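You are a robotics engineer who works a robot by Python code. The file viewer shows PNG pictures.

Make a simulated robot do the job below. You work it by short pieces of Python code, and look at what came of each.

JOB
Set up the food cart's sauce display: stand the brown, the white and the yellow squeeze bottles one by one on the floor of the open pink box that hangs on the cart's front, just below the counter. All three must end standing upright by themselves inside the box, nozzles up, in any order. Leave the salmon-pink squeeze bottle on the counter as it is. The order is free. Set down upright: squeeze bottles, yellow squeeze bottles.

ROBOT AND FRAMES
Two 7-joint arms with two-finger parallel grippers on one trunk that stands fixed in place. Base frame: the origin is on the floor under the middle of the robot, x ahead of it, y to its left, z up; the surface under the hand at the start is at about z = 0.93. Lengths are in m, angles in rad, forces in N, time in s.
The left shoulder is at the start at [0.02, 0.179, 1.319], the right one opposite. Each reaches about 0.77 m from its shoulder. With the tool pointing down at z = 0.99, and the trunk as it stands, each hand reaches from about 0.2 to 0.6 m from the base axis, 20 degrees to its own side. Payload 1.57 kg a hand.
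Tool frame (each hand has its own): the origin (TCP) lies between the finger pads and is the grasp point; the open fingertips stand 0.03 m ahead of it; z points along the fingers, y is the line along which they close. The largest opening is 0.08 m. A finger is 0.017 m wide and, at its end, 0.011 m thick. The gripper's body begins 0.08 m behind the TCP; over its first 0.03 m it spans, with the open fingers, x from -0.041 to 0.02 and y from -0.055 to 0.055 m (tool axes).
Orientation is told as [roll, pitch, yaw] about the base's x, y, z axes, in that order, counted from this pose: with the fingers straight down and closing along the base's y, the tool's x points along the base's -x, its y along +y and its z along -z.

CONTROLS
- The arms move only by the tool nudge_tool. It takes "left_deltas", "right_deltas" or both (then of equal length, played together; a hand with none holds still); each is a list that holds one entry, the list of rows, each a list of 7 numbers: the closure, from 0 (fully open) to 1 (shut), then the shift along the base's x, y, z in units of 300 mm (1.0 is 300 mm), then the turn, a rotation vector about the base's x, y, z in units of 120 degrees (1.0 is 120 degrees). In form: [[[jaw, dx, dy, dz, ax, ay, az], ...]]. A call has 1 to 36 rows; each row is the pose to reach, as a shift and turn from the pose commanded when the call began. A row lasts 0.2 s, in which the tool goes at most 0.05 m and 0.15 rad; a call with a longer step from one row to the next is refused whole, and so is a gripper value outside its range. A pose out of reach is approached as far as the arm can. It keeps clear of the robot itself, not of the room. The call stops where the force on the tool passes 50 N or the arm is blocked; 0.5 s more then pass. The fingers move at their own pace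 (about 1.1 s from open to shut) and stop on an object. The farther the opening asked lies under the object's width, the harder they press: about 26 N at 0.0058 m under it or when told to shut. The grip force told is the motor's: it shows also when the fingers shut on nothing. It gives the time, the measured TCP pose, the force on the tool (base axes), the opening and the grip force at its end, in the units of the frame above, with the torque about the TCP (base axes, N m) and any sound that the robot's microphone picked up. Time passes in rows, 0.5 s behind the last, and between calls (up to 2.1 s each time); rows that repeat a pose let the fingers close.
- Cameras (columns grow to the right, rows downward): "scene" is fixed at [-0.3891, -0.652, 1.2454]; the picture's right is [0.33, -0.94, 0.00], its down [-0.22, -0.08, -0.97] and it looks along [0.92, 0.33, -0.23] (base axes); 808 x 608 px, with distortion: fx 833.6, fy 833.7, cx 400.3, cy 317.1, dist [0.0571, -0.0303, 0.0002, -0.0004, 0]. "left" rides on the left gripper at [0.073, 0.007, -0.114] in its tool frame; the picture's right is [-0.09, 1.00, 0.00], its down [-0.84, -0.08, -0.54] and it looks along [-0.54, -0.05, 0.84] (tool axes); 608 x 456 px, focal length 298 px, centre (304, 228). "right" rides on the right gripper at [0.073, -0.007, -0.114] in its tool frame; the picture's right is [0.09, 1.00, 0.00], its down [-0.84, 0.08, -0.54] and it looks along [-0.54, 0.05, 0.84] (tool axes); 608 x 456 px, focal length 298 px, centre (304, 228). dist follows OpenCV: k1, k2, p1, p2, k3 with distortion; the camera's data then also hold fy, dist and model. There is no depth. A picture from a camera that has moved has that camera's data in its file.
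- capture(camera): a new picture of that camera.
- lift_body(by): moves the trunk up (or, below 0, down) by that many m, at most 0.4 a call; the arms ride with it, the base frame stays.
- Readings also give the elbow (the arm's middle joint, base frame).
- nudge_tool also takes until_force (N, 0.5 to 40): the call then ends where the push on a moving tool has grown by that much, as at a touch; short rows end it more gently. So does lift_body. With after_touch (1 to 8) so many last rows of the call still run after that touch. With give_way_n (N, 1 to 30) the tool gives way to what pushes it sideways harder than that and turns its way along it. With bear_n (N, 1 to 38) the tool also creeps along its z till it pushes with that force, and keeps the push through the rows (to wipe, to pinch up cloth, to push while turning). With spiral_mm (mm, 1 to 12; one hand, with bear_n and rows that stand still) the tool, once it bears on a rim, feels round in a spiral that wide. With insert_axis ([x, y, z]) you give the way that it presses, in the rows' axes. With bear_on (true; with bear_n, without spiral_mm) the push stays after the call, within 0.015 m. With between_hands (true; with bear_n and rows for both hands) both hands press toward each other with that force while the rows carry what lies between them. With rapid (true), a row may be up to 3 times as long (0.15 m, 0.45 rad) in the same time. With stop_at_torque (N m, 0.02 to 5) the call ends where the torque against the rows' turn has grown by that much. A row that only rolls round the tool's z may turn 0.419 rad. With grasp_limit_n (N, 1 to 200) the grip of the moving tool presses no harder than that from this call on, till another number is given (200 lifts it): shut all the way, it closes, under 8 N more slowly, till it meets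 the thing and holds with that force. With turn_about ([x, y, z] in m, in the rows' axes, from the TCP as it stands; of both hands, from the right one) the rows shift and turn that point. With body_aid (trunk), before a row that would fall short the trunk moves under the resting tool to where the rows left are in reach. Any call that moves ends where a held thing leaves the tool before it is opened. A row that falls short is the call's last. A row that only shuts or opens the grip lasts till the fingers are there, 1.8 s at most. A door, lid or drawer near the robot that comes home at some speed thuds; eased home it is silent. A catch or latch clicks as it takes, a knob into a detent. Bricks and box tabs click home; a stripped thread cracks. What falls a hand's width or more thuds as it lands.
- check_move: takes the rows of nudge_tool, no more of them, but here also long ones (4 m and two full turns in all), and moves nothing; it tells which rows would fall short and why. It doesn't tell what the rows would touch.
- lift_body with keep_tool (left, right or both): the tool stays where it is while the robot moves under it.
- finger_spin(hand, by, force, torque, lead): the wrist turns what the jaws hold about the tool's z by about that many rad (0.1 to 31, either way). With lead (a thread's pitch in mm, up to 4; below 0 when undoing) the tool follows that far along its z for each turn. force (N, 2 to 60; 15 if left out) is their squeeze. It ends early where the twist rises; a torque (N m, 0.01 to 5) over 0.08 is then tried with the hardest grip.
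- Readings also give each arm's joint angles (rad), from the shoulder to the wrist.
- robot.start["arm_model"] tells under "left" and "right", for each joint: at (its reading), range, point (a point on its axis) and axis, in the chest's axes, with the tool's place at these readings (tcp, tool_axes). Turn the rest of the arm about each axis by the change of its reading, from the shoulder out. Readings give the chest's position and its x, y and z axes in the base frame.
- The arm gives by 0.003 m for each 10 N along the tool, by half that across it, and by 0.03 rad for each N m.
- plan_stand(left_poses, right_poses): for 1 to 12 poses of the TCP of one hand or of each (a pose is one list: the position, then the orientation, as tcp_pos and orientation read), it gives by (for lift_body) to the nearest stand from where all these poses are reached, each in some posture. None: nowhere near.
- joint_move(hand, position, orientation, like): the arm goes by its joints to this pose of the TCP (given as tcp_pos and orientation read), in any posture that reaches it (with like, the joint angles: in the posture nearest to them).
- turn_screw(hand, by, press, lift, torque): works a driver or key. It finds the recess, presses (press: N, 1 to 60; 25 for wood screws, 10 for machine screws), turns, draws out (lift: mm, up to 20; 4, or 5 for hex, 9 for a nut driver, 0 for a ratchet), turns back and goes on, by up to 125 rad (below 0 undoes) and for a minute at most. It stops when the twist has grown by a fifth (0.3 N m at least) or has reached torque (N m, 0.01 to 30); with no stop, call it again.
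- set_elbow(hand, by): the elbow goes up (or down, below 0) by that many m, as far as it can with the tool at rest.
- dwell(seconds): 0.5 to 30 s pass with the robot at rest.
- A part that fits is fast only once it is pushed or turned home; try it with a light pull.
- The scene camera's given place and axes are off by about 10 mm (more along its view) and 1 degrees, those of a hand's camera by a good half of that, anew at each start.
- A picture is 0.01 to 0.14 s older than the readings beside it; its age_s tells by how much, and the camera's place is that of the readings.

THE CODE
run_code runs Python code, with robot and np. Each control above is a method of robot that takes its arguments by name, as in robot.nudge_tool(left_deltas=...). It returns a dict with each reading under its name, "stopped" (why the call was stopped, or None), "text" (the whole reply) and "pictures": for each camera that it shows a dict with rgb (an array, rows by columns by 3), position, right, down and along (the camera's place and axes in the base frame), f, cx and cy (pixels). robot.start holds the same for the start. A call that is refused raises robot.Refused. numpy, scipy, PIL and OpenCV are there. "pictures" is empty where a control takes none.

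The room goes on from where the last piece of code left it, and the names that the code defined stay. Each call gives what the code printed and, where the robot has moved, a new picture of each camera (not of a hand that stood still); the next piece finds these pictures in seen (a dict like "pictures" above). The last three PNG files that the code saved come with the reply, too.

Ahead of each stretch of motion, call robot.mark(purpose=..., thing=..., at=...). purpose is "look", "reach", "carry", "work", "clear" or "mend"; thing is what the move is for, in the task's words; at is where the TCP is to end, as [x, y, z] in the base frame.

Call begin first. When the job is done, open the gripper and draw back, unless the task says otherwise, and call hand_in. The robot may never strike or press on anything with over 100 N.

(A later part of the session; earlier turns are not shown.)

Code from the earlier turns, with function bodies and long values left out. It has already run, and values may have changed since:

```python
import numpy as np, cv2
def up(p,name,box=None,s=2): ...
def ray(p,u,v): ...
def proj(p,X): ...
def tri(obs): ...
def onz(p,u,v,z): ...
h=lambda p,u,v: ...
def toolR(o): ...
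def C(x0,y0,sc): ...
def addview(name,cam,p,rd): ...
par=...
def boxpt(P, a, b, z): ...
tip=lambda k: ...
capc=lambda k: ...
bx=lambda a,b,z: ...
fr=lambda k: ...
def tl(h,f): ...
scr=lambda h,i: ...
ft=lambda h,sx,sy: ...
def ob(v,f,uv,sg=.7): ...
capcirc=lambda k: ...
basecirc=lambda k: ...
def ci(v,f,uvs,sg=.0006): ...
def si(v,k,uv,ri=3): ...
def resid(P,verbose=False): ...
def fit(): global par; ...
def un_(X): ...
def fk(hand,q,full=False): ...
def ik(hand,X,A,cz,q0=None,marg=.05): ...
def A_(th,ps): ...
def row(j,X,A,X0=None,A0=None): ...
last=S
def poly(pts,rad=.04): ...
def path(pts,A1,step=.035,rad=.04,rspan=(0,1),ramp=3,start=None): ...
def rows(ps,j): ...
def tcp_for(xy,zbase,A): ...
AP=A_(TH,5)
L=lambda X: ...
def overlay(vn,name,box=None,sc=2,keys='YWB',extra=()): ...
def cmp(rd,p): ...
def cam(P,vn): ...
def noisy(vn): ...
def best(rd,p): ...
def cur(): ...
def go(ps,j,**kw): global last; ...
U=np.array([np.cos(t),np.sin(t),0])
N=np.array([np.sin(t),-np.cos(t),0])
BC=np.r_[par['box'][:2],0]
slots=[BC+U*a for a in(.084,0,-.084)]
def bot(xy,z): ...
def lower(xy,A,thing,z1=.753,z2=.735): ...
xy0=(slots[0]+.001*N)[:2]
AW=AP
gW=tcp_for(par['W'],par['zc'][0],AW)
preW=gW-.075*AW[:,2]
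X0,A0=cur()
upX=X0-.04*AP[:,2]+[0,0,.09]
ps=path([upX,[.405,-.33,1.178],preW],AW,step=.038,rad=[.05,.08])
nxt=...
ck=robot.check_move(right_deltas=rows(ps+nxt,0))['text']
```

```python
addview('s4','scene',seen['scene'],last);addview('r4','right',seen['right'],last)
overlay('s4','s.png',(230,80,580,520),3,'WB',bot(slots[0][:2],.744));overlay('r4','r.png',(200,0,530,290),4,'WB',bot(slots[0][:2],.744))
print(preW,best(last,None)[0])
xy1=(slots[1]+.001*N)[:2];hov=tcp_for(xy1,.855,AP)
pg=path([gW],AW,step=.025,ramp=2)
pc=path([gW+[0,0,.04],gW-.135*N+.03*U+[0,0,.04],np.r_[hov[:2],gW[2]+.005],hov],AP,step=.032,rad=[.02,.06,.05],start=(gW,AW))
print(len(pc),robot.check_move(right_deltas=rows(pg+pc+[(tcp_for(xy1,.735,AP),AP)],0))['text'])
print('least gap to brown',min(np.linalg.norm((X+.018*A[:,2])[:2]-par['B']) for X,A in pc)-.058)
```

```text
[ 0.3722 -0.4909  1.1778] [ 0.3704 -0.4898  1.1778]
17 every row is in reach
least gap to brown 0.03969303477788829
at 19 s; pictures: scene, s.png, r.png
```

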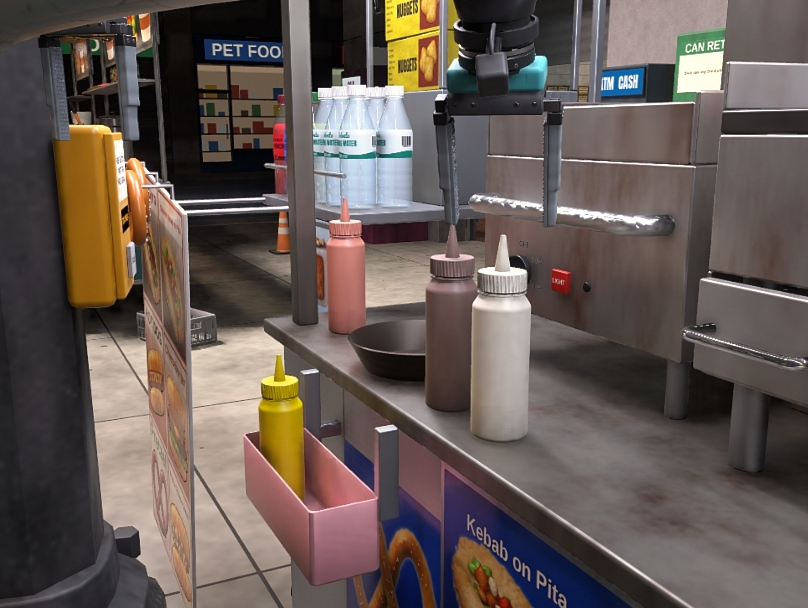

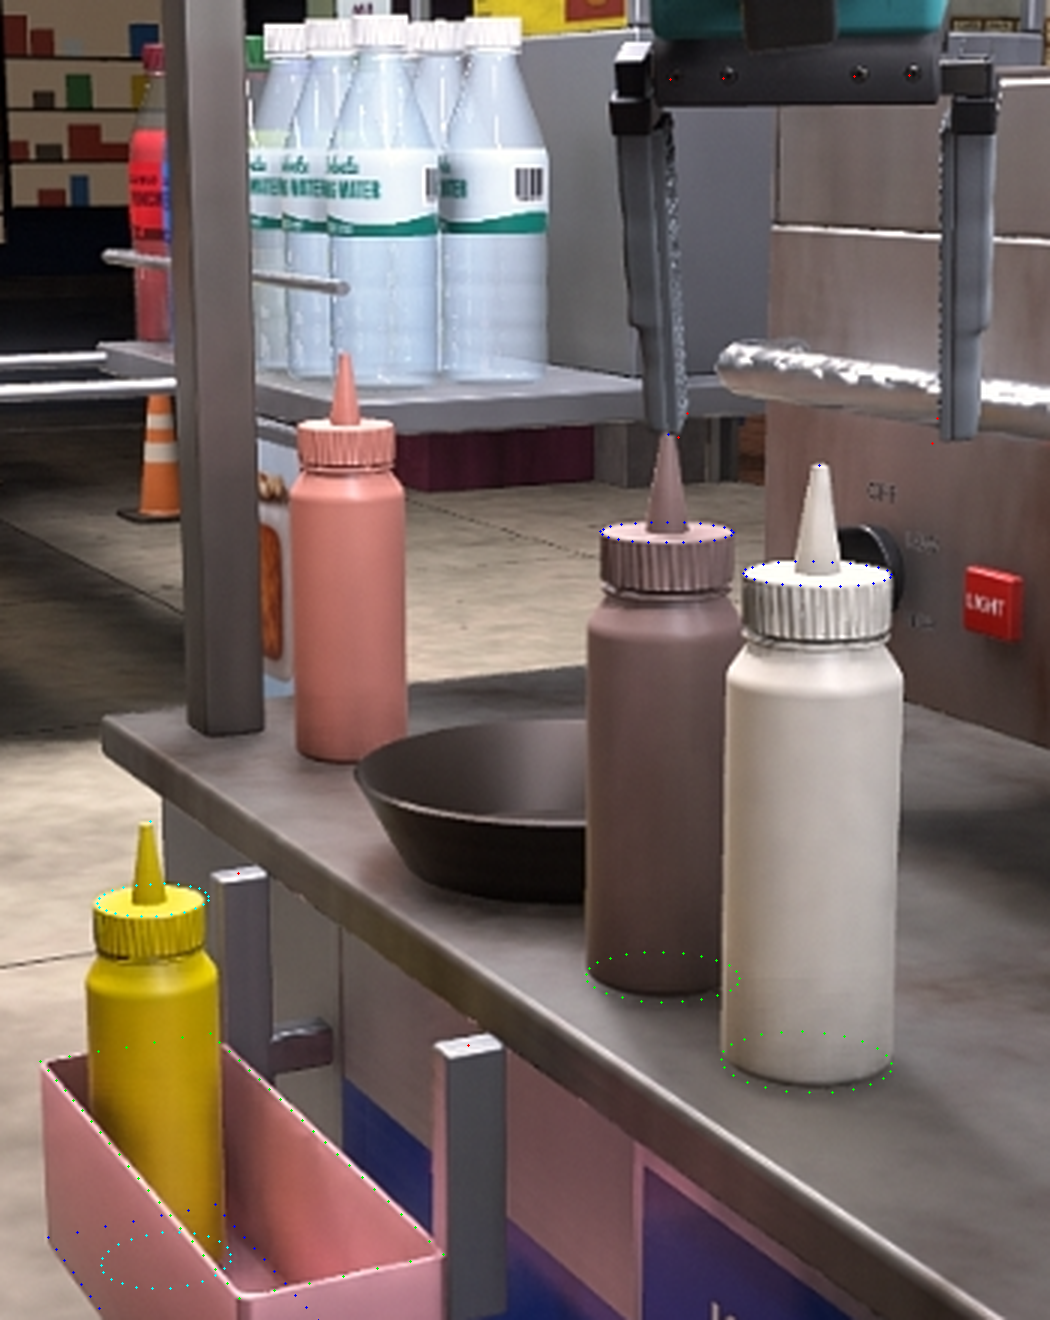

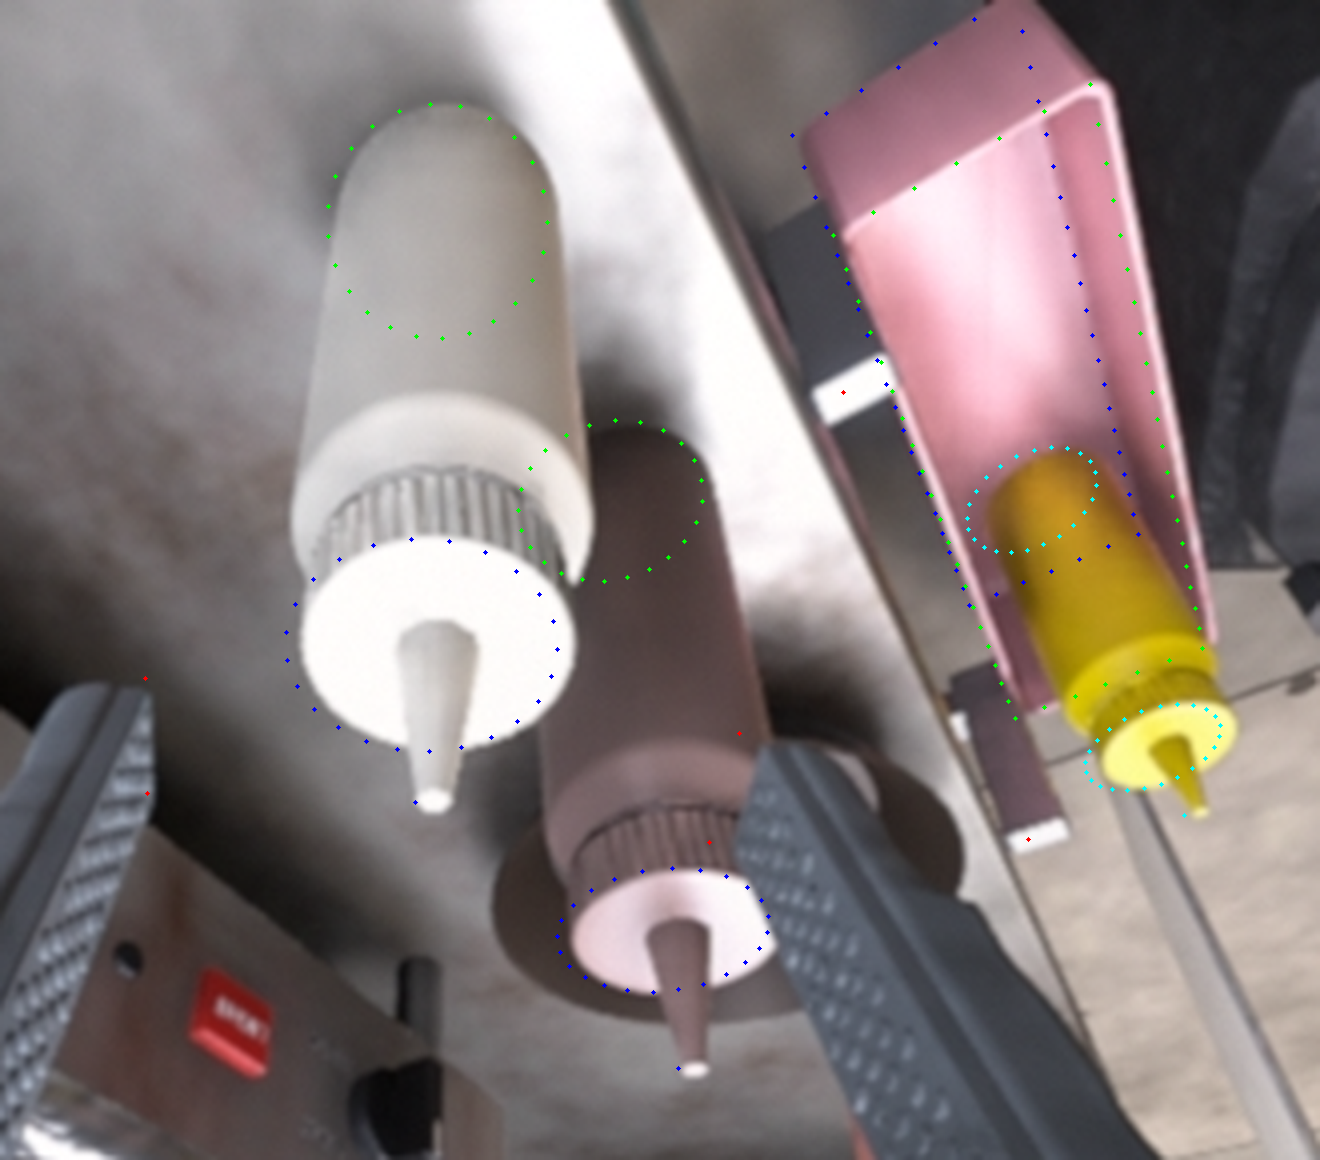

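```python
robot.mark(purpose='reach',thing='white squeeze bottle',at=L(gW))
go(pg+[pg[-1]],[0]*len(pg)+[1])
up(last['pictures']['right'],'r.png',(200,0,440,310),2)
ck=robot.check_move(right_deltas=rows(pc+[(tcp_for(xy1,.735,AP),AP)],1))['text'];print(ck)
if not last['stopped'] and .045<last['right_finger_gap']<.05 and 'every row' in ck:
    robot.mark(purpose='carry',thing='white squeeze bottle',at=L(tcp_for(xy1,.743,AP)))
    go(pc,1)
```

```text
{'stopped': None, 't': 22.0, 'right_tcp_pos': [0.3973, -0.4888, 1.1061], 'right_orientation': [-0.002, -0.347, 0.091], 'right_force': [0.7, 0.8, 0.0], 'right_ft_torque': [0.04, -0.05, 0.0], 'right_finger_gap': 0.047, 'right_grip_force': 26.1, 'right_joint angles': [0.487, 1.511, -0.485, 1.555, 1.545, -1.229, -0.082], 'right_elbow': [0.058, -0.4681, 1.3062], "right joints allow a turn about the tool's z of": [2.967, -2.793], 'chest position': [0.0005, 0.0005, 1.3198]}
Traceback (most recent call last):
  File "code21", line 4, in <module>
    up(last['pictures']['right'],'r.png',(200,0,440,310),2)
       ~~~~~~~~~~~~~~~~^^^^^^^^^
KeyError: 'right'
at 22 s; pictures: scene, right
```

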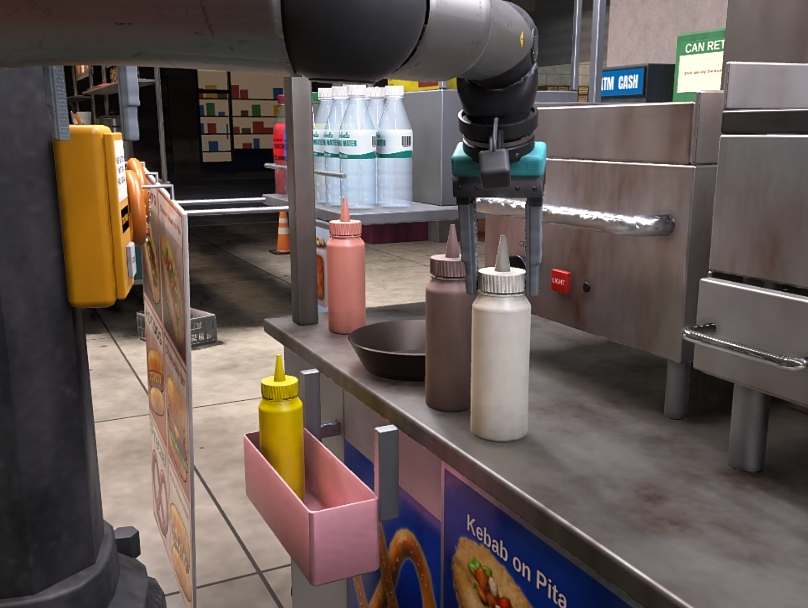

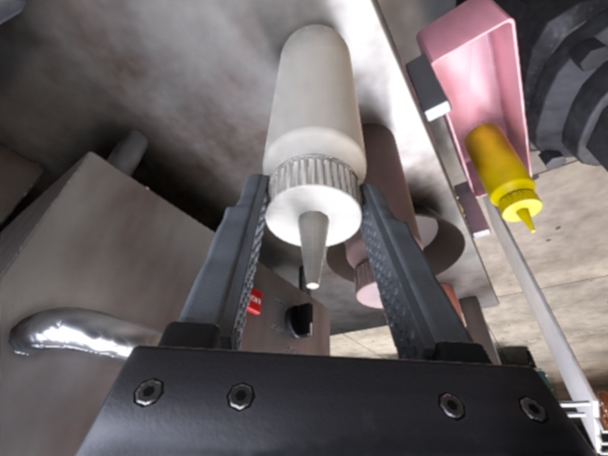

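```python
ck=robot.check_move(right_deltas=rows(pc+[(tcp_for(xy1,.735,AP),AP)],1))['text'];print(ck)
if 'every row' in ck:
    robot.mark(purpose='carry',thing='white squeeze bottle',at=L(tcp_for(xy1,.743,AP)))
    go(pc,1)
    addview('s5','scene',robot.capture(camera='scene')['pictures']['scene'],last);addview('r5','right',robot.capture(camera='right')['pictures']['right'],last)
    overlay('s5','s.png',(225,255,405,530),4,'B',bot(slots[1][:2],.855));overlay('r5','r.png',(200,0,440,310),3,'B',bot(slots[1][:2],.855))
```

```text
every row is in reach
{'stopped': None, 't': 25.7, 'right_tcp_pos': [0.4802, -0.227, 1.0323], 'right_orientation': [0.002, -0.348, 0.089], 'right_force': [-0.1, 0.3, -4.6], 'right_ft_torque': [0.02, 0.0, 0.01], 'right_finger_gap': 0.047, 'right_grip_force': 25.7, 'right_joint angles': [0.75, 0.794, -0.728, 1.756, 0.876, -1.529, 0.546], 'right_elbow': [0.1829, -0.3757, 1.1749], "right joints allow a turn about the tool's z of": [3.491, -3.665], 'chest position': [0.0006, 0.0, 1.3186]}
at 26 s; pictures: scene, right, s.png, r.png
```

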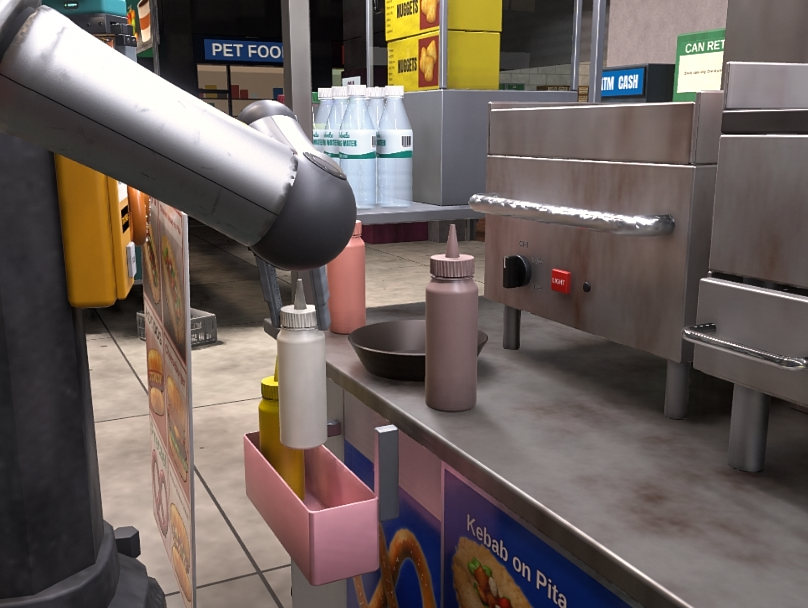

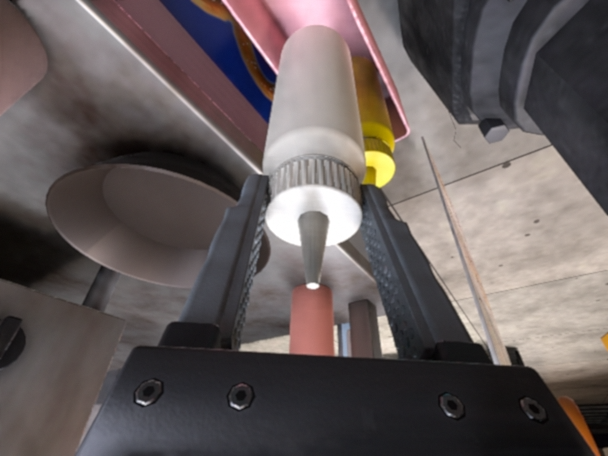

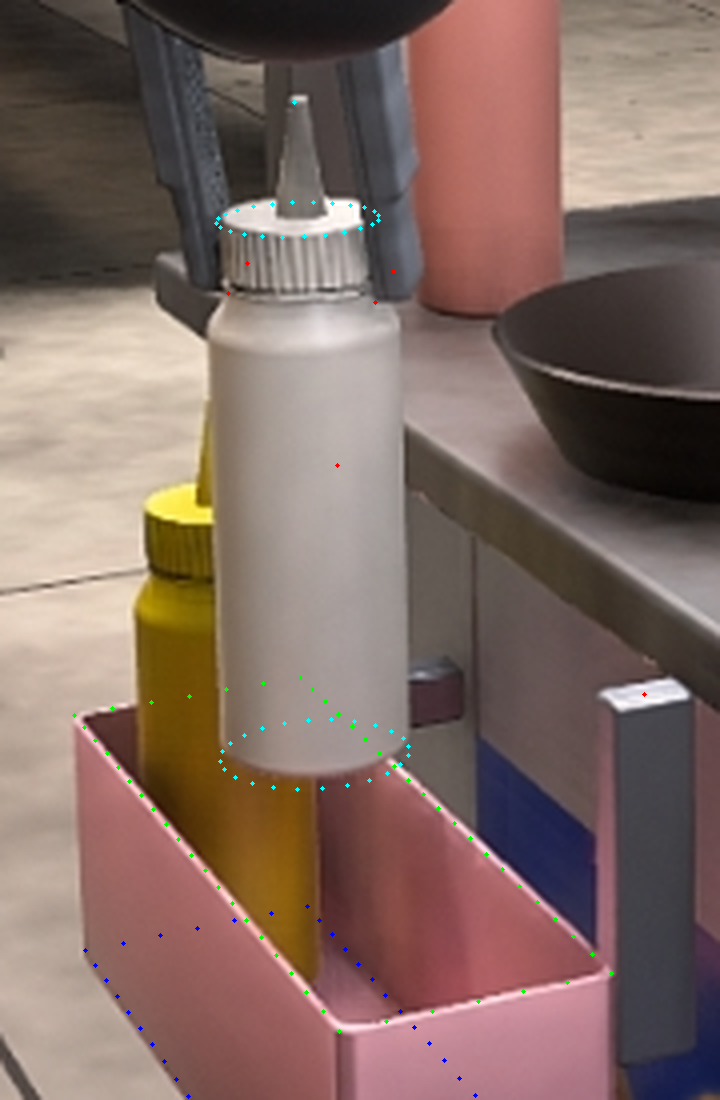

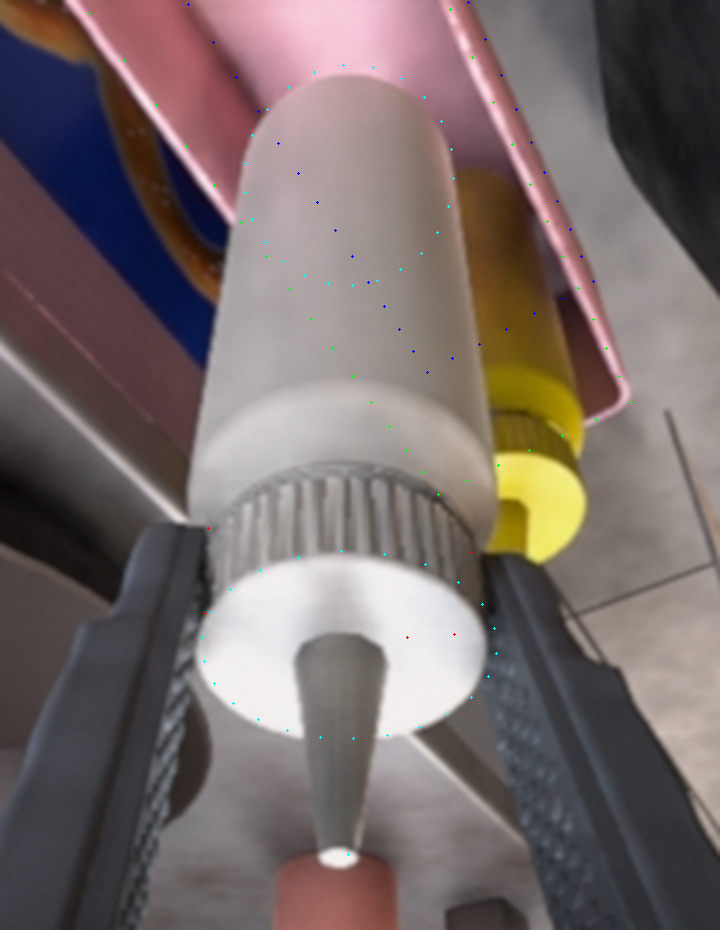

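```python
lower(xy1,AP,'white squeeze bottle',z1=.75)
zb=cur()[0][2]-tcp_for(xy1,0,AP)[2];print('base z',zb)
if last['stopped'] and abs(zb-.743)<.0035 and last['right_force'][2]>-2.8:
    gB=tcp_for(par['B'],par['zc'][0],AP);preB=gB-.075*AP[:,2]
    xy2=(slots[2]+.0*N)[:2]
    X0,A0=cur();upX=X0-.04*AP[:,2]+[0,0,.08]
    ps=path([upX,[.435,-.285,1.178],preB],AP,step=.038,rad=[.04,.06])
    nxt=[(gB,AP),(gB+[0,0,.04],AP),(tcp_for(xy2,.965,AP),AP),(tcp_for(xy2,.735,AP),AP)]
    ck=robot.check_move(right_deltas=rows(ps+nxt,0))['text'];print(len(ps),ck)
    if 'every row' in ck:
        robot.mark(purpose='clear',thing='white squeeze bottle',at=L(upX))
        go([(X0,A0)],[.15])
        robot.mark(purpose='reach',thing='brown squeeze bottle',at=L(gB))
        go(ps,[.15]*4+[0]*(len(ps)-4))
```

```text
{'stopped': None, 't': 27.6, 'right_tcp_pos': [0.4803, -0.2257, 0.9263], 'right_orientation': [0.002, -0.348, 0.089], 'right_force': [-0.3, -0.5, -4.5], 'right_ft_torque': [-0.01, 0.05, 0.0], 'right_finger_gap': 0.047, 'right_grip_force': 25.8, 'right_joint angles': [0.606, 0.721, -0.791, 1.562, 0.745, -1.271, 0.492], 'right_elbow': [0.1682, -0.3538, 1.1392], "right joints allow a turn about the tool's z of": [3.491, -3.84], 'chest position': [0.0007, 0.0, 1.3186]}
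NOT AT TARGET [ 0.4806 -0.2258  0.9131] t: 29.5
left_tcp_pos: [0.3994, -0.0232, 1.2533]
left_orientation: [-0.001, -0.001, 0.001]
left_force: [0.1, 0.1, 0.5]
left_ft_torque: [0.0, -0.02, -0.02]
left_finger_gap: 0.0798
left_grip_force: 0.0
left_joint angles: [1.834, 0.232, -1.436, 1.466, -1.33, 1.787, -1.861]
left_elbow: [0.2994, 0.2193, 1.3995]
right_tcp_pos: [0.48, -0.2271, 0.921]
right_orientation: [0.003, -0.348, 0.089]
right_force: [-0.7, -0.3, -1.9]
right_ft_torque: [0.0, 0.03, 0.04]
right_finger_gap: 0.047
right_grip_force: 25.6
right_joint angles: [0.597, 0.712, -0.792, 1.545, 0.737, -1.253, 0.487]
right_elbow: [0.1683, -0.3531, 1.1392]
right joints allow a turn about the tool's z of: [3.491, -3.84]
trunk travel left (down, up): [-0.372, 0.198]
chest position: [0.0005, 0.0001, 1.3185]
chest axes: [[1.0, 0.0, -0.0001], [0.0, 1.0, 0.0], [0.0001, 0.0, 1.0]]
stopped in row 7 (right hand): the force on the tool changed by as much as was asked; the commanded pose now lies on the row's line, as far along as the tool got
{'stopped': "stopped in row 7 (right hand): the force on the tool changed by as much as was asked; the commanded pose now lies on the row's line, as far along as the tool got", 't': 29.5, 'right_tcp_pos': [0.48, -0.2271, 0.921], 'right_orientation': [0.003, -0.348, 0.089], 'right_force': [-0.7, -0.3, -1.9], 'right_ft_torque': [0.0, 0.03, 0.04], 'right_finger_gap': 0.047, 'right_grip_force': 25.6, 'right_joint angles': [0.597, 0.712, -0.792, 1.545, 0.737, -1.253, 0.487], 'right_elbow': [0.1683, -0.3531, 1.1392], "right joints allow a turn about the tool's z of": [3.491, -3.84], 'chest position': [0.0005, 0.0001, 1.3185], 'stopped in row 7 (right hand)': "the force on the tool changed by as much as was asked; the commanded pose now lies on the row's line, as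 far along as the tool got"}
base z 0.7423174662903645
14 every row is in reach
{'stopped': None, 't': 30.1, 'right_tcp_pos': [0.4804, -0.2272, 0.9213], 'right_orientation': [0.003, -0.348, 0.089], 'right_force': [-0.6, 0.4, 0.0], 'right_mean force': [0.08, 0.25, -1.1], 'right_ft_torque': [0.02, -0.01, 0.0], 'right_finger_gap': 0.0682, 'right_grip_force': 0.1, 'right_joint angles': [0.599, 0.712, -0.792, 1.543, 0.738, -1.253, 0.487], 'right_elbow': [0.1683, -0.3531, 1.1392], "right joints allow a turn about the tool's z of": [3.491, -3.84], 'chest position': [0.0005, 0.0001, 1.3186]}
{'stopped': None, 't': 33.4, 'right_tcp_pos': [0.4415, -0.4197, 1.1783], 'right_orientation': [0.0, -0.346, 0.089], 'right_force': [-0.4, -0.6, 0.1], 'right_ft_torque': [-0.01, 0.0, 0.0], 'right_finger_gap': 0.0799, 'right_grip_force': 0.1, 'right_joint angles': [0.853, 1.182, -0.405, 1.592, 1.262, -1.702, 0.093], 'right_elbow': [0.1263, -0.4455, 1.2612], "right joints allow a turn about the tool's z of": [2.967, -3.142], 'chest position': [0.0004, 0.0001, 1.3186]}
at 33 s; pictures: scene, right
```

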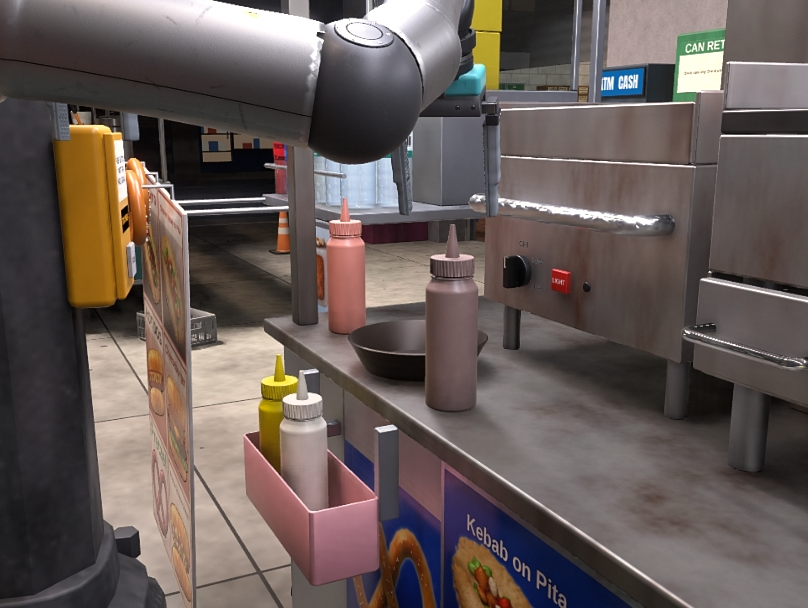

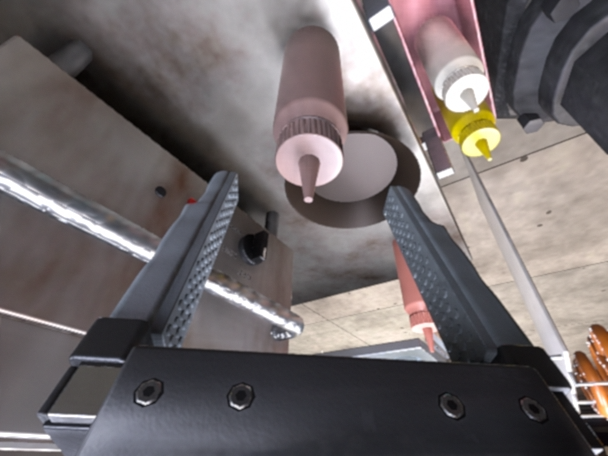

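```python
xy2=(BC-.083*U)[:2];hov=tcp_for(xy2,.855,AP)
pg=path([gB],AP,step=.025,ramp=2)
pc=path([gB+[0,0,.04],np.r_[hov[:2],gB[2]+.04],hov],AP,step=.03,rad=[.02,.04],start=(gB,AP))
robot.mark(purpose='reach',thing='brown squeeze bottle',at=L(gB))
go(pg+[pg[-1]],[0]*len(pg)+[1])
ck=robot.check_move(right_deltas=rows(pc+[(tcp_for(xy2,.735,AP),AP)],1))['text'];print(ck)
if not last['stopped'] and .045<last['right_finger_gap']<.05 and 'every row' in ck:
    robot.mark(purpose='carry',thing='brown squeeze bottle',at=L(tcp_for(xy2,.743,AP)))
    go(pc,1)
    addview('s6','scene',robot.capture(camera='scene')['pictures']['scene'],last);addview('r6','right',robot.capture(camera='right')['pictures']['right'],last)
    overlay('s6','s.png',(225,255,405,530),4,'',bot(xy2,.855));overlay('r6','r.png',(200,0,440,310),3,'',bot(xy2,.855))
```

```text
{'stopped': None, 't': 36.2, 'right_tcp_pos': [0.468, -0.4165, 1.1088], 'right_orientation': [-0.005, -0.347, 0.089], 'right_force': [0.7, -0.9, 1.0], 'right_ft_torque': [-0.14, -0.02, -0.02], 'right_finger_gap': 0.047, 'right_grip_force': 26.2, 'right_joint angles': [0.756, 1.101, -0.456, 1.503, 1.169, -1.538, 0.054], 'right_elbow': [0.1375, -0.4311, 1.2311], "right joints allow a turn about the tool's z of": [3.316, -2.967], 'chest position': [0.0004, 0.0, 1.3186]}
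every row is in reach
{'stopped': None, 't': 39.2, 'right_tcp_pos': [0.4205, -0.282, 1.0329], 'right_orientation': [0.0, -0.345, 0.088], 'right_force': [0.2, -0.2, -5.4], 'right_ft_torque': [0.0, -0.02, 0.02], 'right_finger_gap': 0.047, 'right_grip_force': 26.1, 'right_joint angles': [0.524, 1.058, -0.576, 1.965, 0.988, -1.445, 0.539], 'right_elbow': [0.1209, -0.4228, 1.1952], "right joints allow a turn about the tool's z of": [3.142, -3.665], 'chest position': [0.0007, -0.0001, 1.3186]}
at 39 s; pictures: scene, right, s.png, r.png
```

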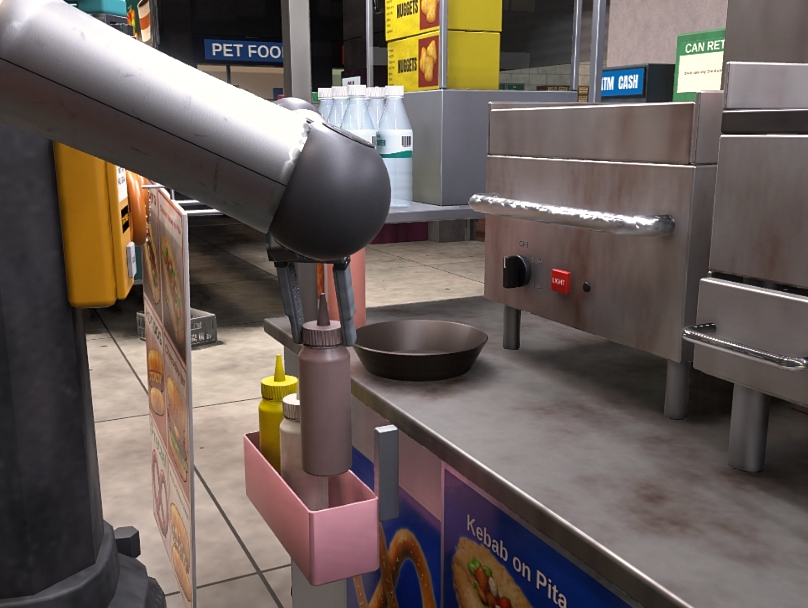

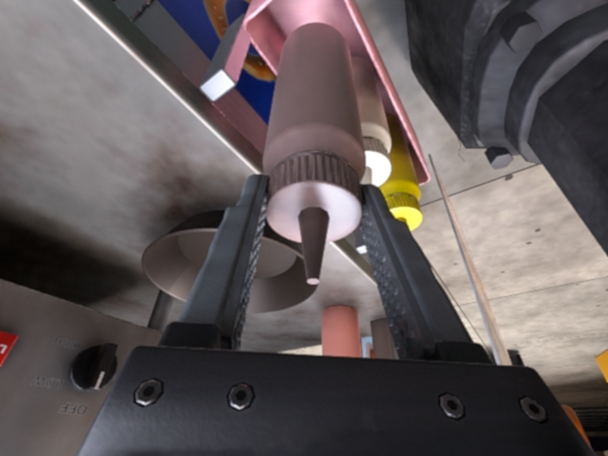

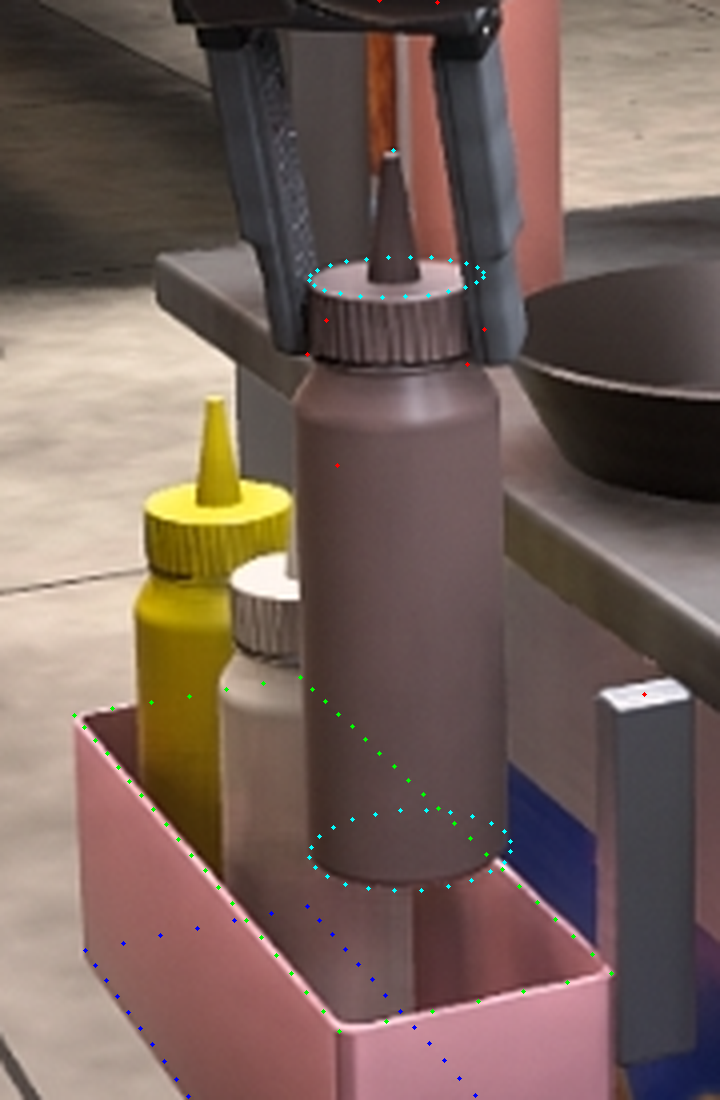

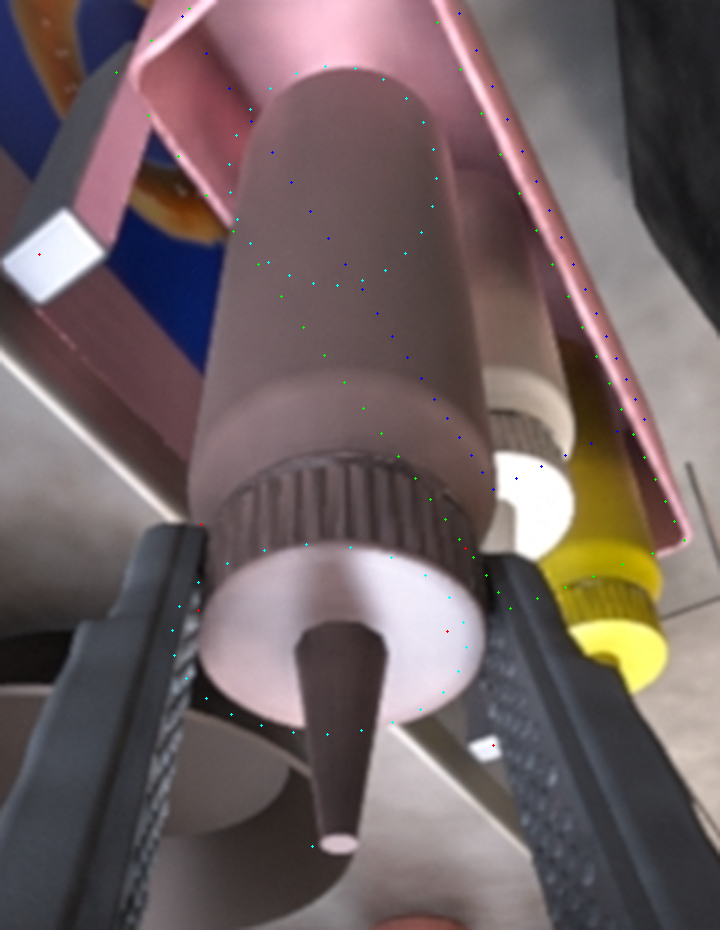

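```python
lower(xy2,AP,'brown squeeze bottle',z1=.751)
zb=cur()[0][2]-tcp_for(xy2,0,AP)[2];print('base z',zb)
if last['stopped'] and abs(zb-.7435)<.0035:
    X0,A0=cur();upX=X0-.04*AP[:,2]+[0,0,.07];endX=np.array([.33,-.36,1.16])
    ps=path([upX,endX],AP,step=.035,rad=.04)
    ck=robot.check_move(right_deltas=rows(ps,0))['text'];print(len(ps),ck)
    if 'every row' in ck:
        robot.mark(purpose='clear',thing='brown squeeze bottle',at=L(endX))
        go([(X0,A0)],[.2])
        go(ps,[.2]*4+[0]*(len(ps)-4))
```

```text
{'stopped': None, 't': 41.0, 'right_tcp_pos': [0.4218, -0.283, 0.9277], 'right_orientation': [-0.002, -0.347, 0.089], 'right_force': [-0.4, 0.7, -3.4], 'right_ft_torque': [-0.02, 0.02, 0.02], 'right_finger_gap': 0.047, 'right_grip_force': 26.0, 'right_joint angles': [0.38, 0.953, -0.661, 1.773, 0.813, -1.203, 0.485], 'right_elbow': [0.1062, -0.4063, 1.1586], "right joints allow a turn about the tool's z of": [3.665, -3.665], 'chest position': [0.0007, -0.0001, 1.3186]}
NOT AT TARGET [ 0.4211 -0.2837  0.9141] t: 42.9
left_tcp_pos: [0.3994, -0.0233, 1.2533]
left_orientation: [-0.001, -0.001, 0.001]
left_force: [-0.7, -0.8, -0.1]
left_ft_torque: [0.01, 0.01, 0.0]
left_finger_gap: 0.0798
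left_grip_force: 0.0
left_joint angles: [1.834, 0.232, -1.436, 1.466, -1.33, 1.787, -1.861]
left_elbow: [0.2994, 0.2193, 1.3995]
right_tcp_pos: [0.4199, -0.2829, 0.9225]
right_orientation: [-0.001, -0.347, 0.088]
right_force: [-0.1, -1.0, -3.4]
right_ft_torque: [0.03, 0.02, 0.02]
right_finger_gap: 0.047
right_grip_force: 26.0
right_joint angles: [0.375, 0.944, -0.667, 1.758, 0.806, -1.187, 0.48]
right_elbow: [0.1082, -0.4056, 1.1573]
right joints allow a turn about the tool's z of: [3.665, -3.84]
trunk travel left (down, up): [-0.372, 0.198]
chest position: [0.0005, 0.0, 1.3186]
chest axes: [[1.0, 0.0, -0.0001], [0.0, 1.0, 0.0001], [0.0001, -0.0001, 1.0]]
stopped in row 7 (right hand): the force on the tool changed by as much as was asked; the commanded pose now lies on the row's line, as far along as the tool got
{'stopped': "stopped in row 7 (right hand): the force on the tool changed by as much as was asked; the commanded pose now lies on the row's line, as far along as the tool got", 't': 42.9, 'right_tcp_pos': [0.4199, -0.2829, 0.9225], 'right_orientation': [-0.001, -0.347, 0.088], 'right_force': [-0.1, -1.0, -3.4], 'right_ft_torque': [0.03, 0.02, 0.02], 'right_finger_gap': 0.047, 'right_grip_force': 26.0, 'right_joint angles': [0.375, 0.944, -0.667, 1.758, 0.806, -1.187, 0.48], 'right_elbow': [0.1082, -0.4056, 1.1573], "right joints allow a turn about the tool's z of": [3.665, -3.84], 'chest position': [0.0005, 0.0, 1.3186], 'stopped in row 7 (right hand)': "the force on the tool changed by as much as was asked; the commanded pose now lies on the row's line, as far along as the tool got"}
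base z 0.743721829519129
11 every row is in reach
{'stopped': None, 't': 43.6, 'right_tcp_pos': [0.4202, -0.2829, 0.9228], 'right_orientation': [-0.001, -0.347, 0.088], 'right_force': [0.4, 0.0, -0.6], 'right_mean force': [-0.06, 0.12, -0.84], 'right_ft_torque': [-0.04, -0.01, 0.01], 'right_finger_gap': 0.064, 'right_grip_force': 0.0, 'right_joint angles': [0.377, 0.944, -0.667, 1.756, 0.806, -1.187, 0.48], 'right_elbow': [0.1098, -0.4026, 1.1548], "right joints allow a turn about the tool's z of": [3.665, -3.84], 'chest position': [0.0004, 0.0001, 1.3186]}
{'stopped': None, 't': 46.1, 'right_tcp_pos': [0.3292, -0.3607, 1.1602], 'right_orientation': [-0.003, -0.349, 0.082], 'right_force': [0.1, 0.6, -0.2], 'right_ft_torque': [0.01, 0.01, 0.01], 'right_finger_gap': 0.08, 'right_grip_force': 0.1, 'right_joint angles': [0.426, 1.901, -0.478, 2.201, 1.651, -1.051, 0.431], 'right_elbow': [0.0098, -0.4572, 1.4049], "right joints allow a turn about the tool's z of": [3.142, -3.316], 'chest position': [0.0004, 0.0, 1.3186]}
at 46 s; pictures: scene, right
```

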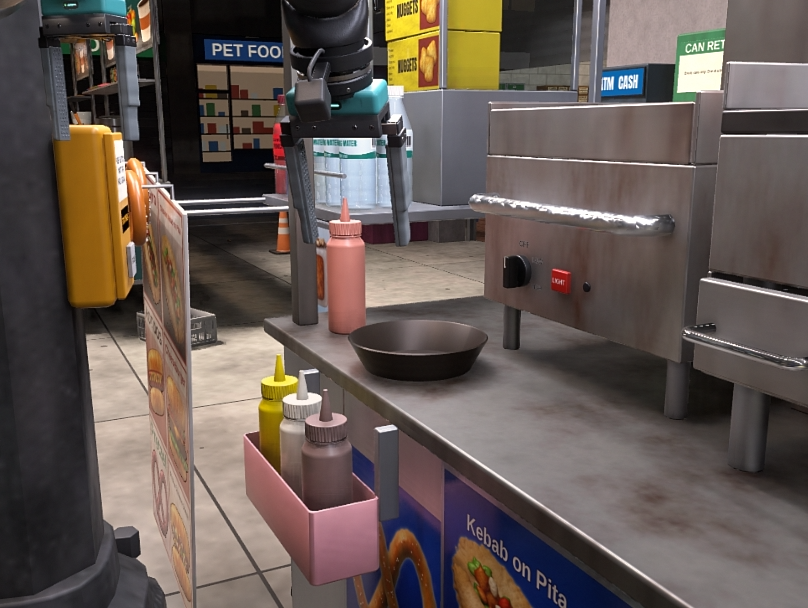

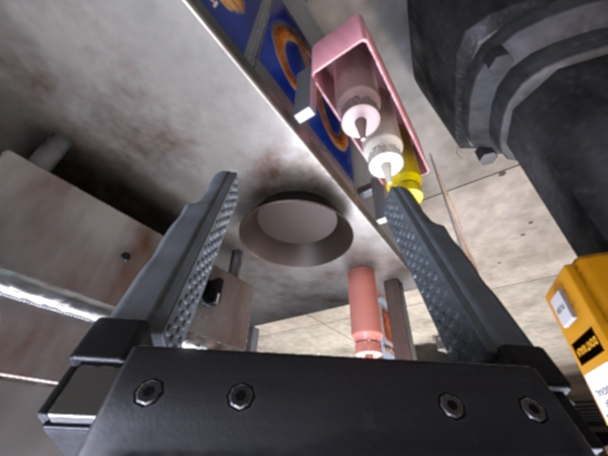

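```python
addview('s7','scene',seen['scene'],last);addview('l7','left',robot.capture(camera='left')['pictures']['left'],last)
ex=sum([bot(q,.743)[1:] for q in(xy0,xy1,xy2)],[])
overlay('s7','s.png',(230,180,500,600),3,'',ex);overlay('l7','l.png',(40,50,300,260),4,'',ex)
```

```text
at 46 s; pictures: s.png, l.png
```

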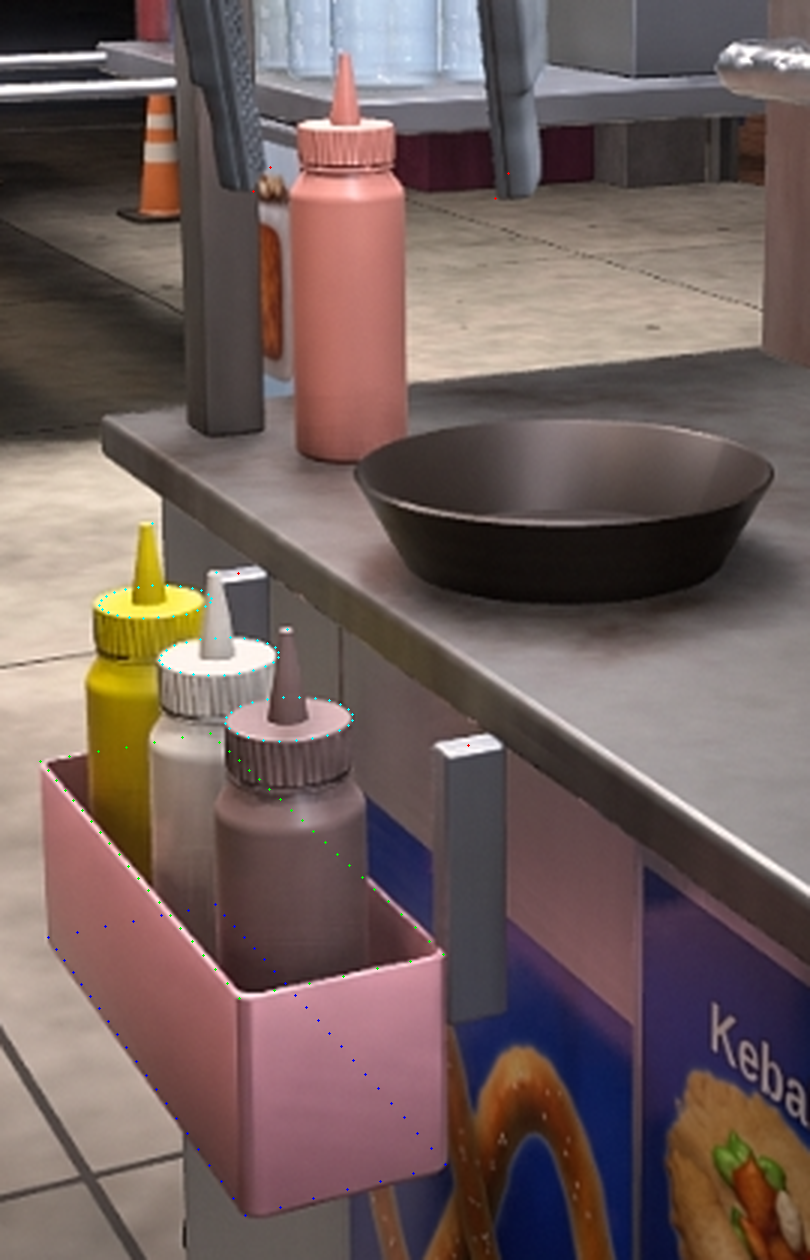

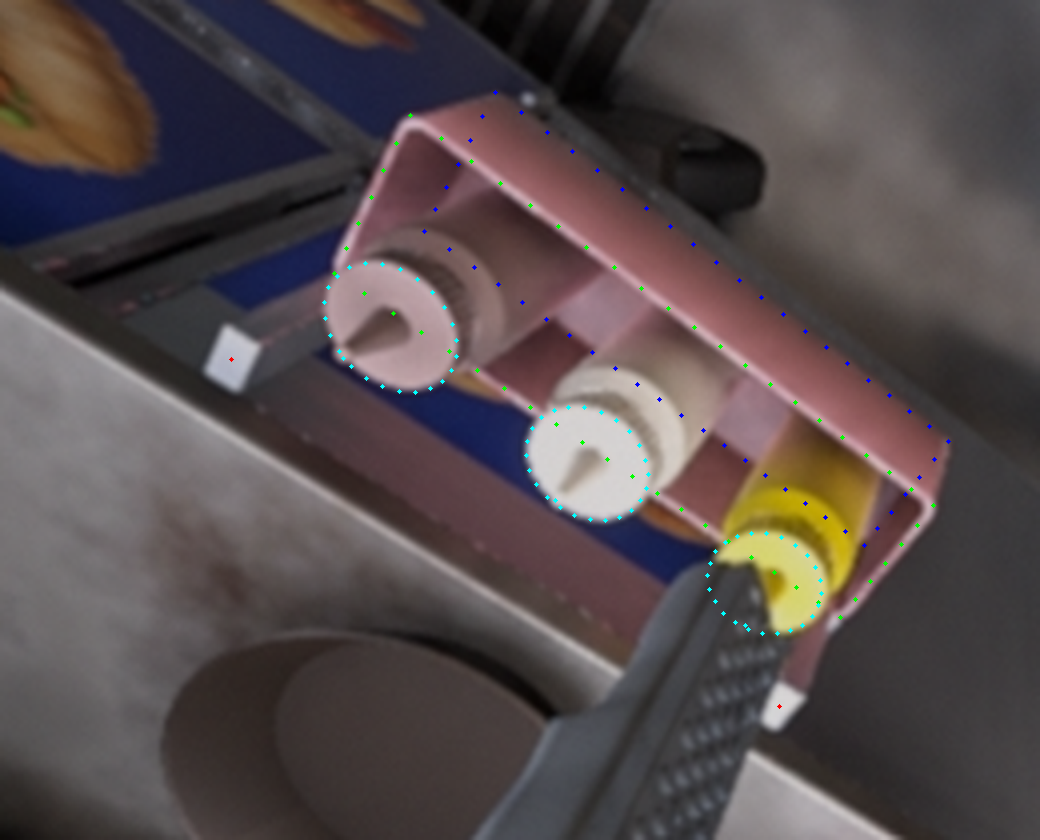

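Request:
hand_in()

```text
Handed in.
```

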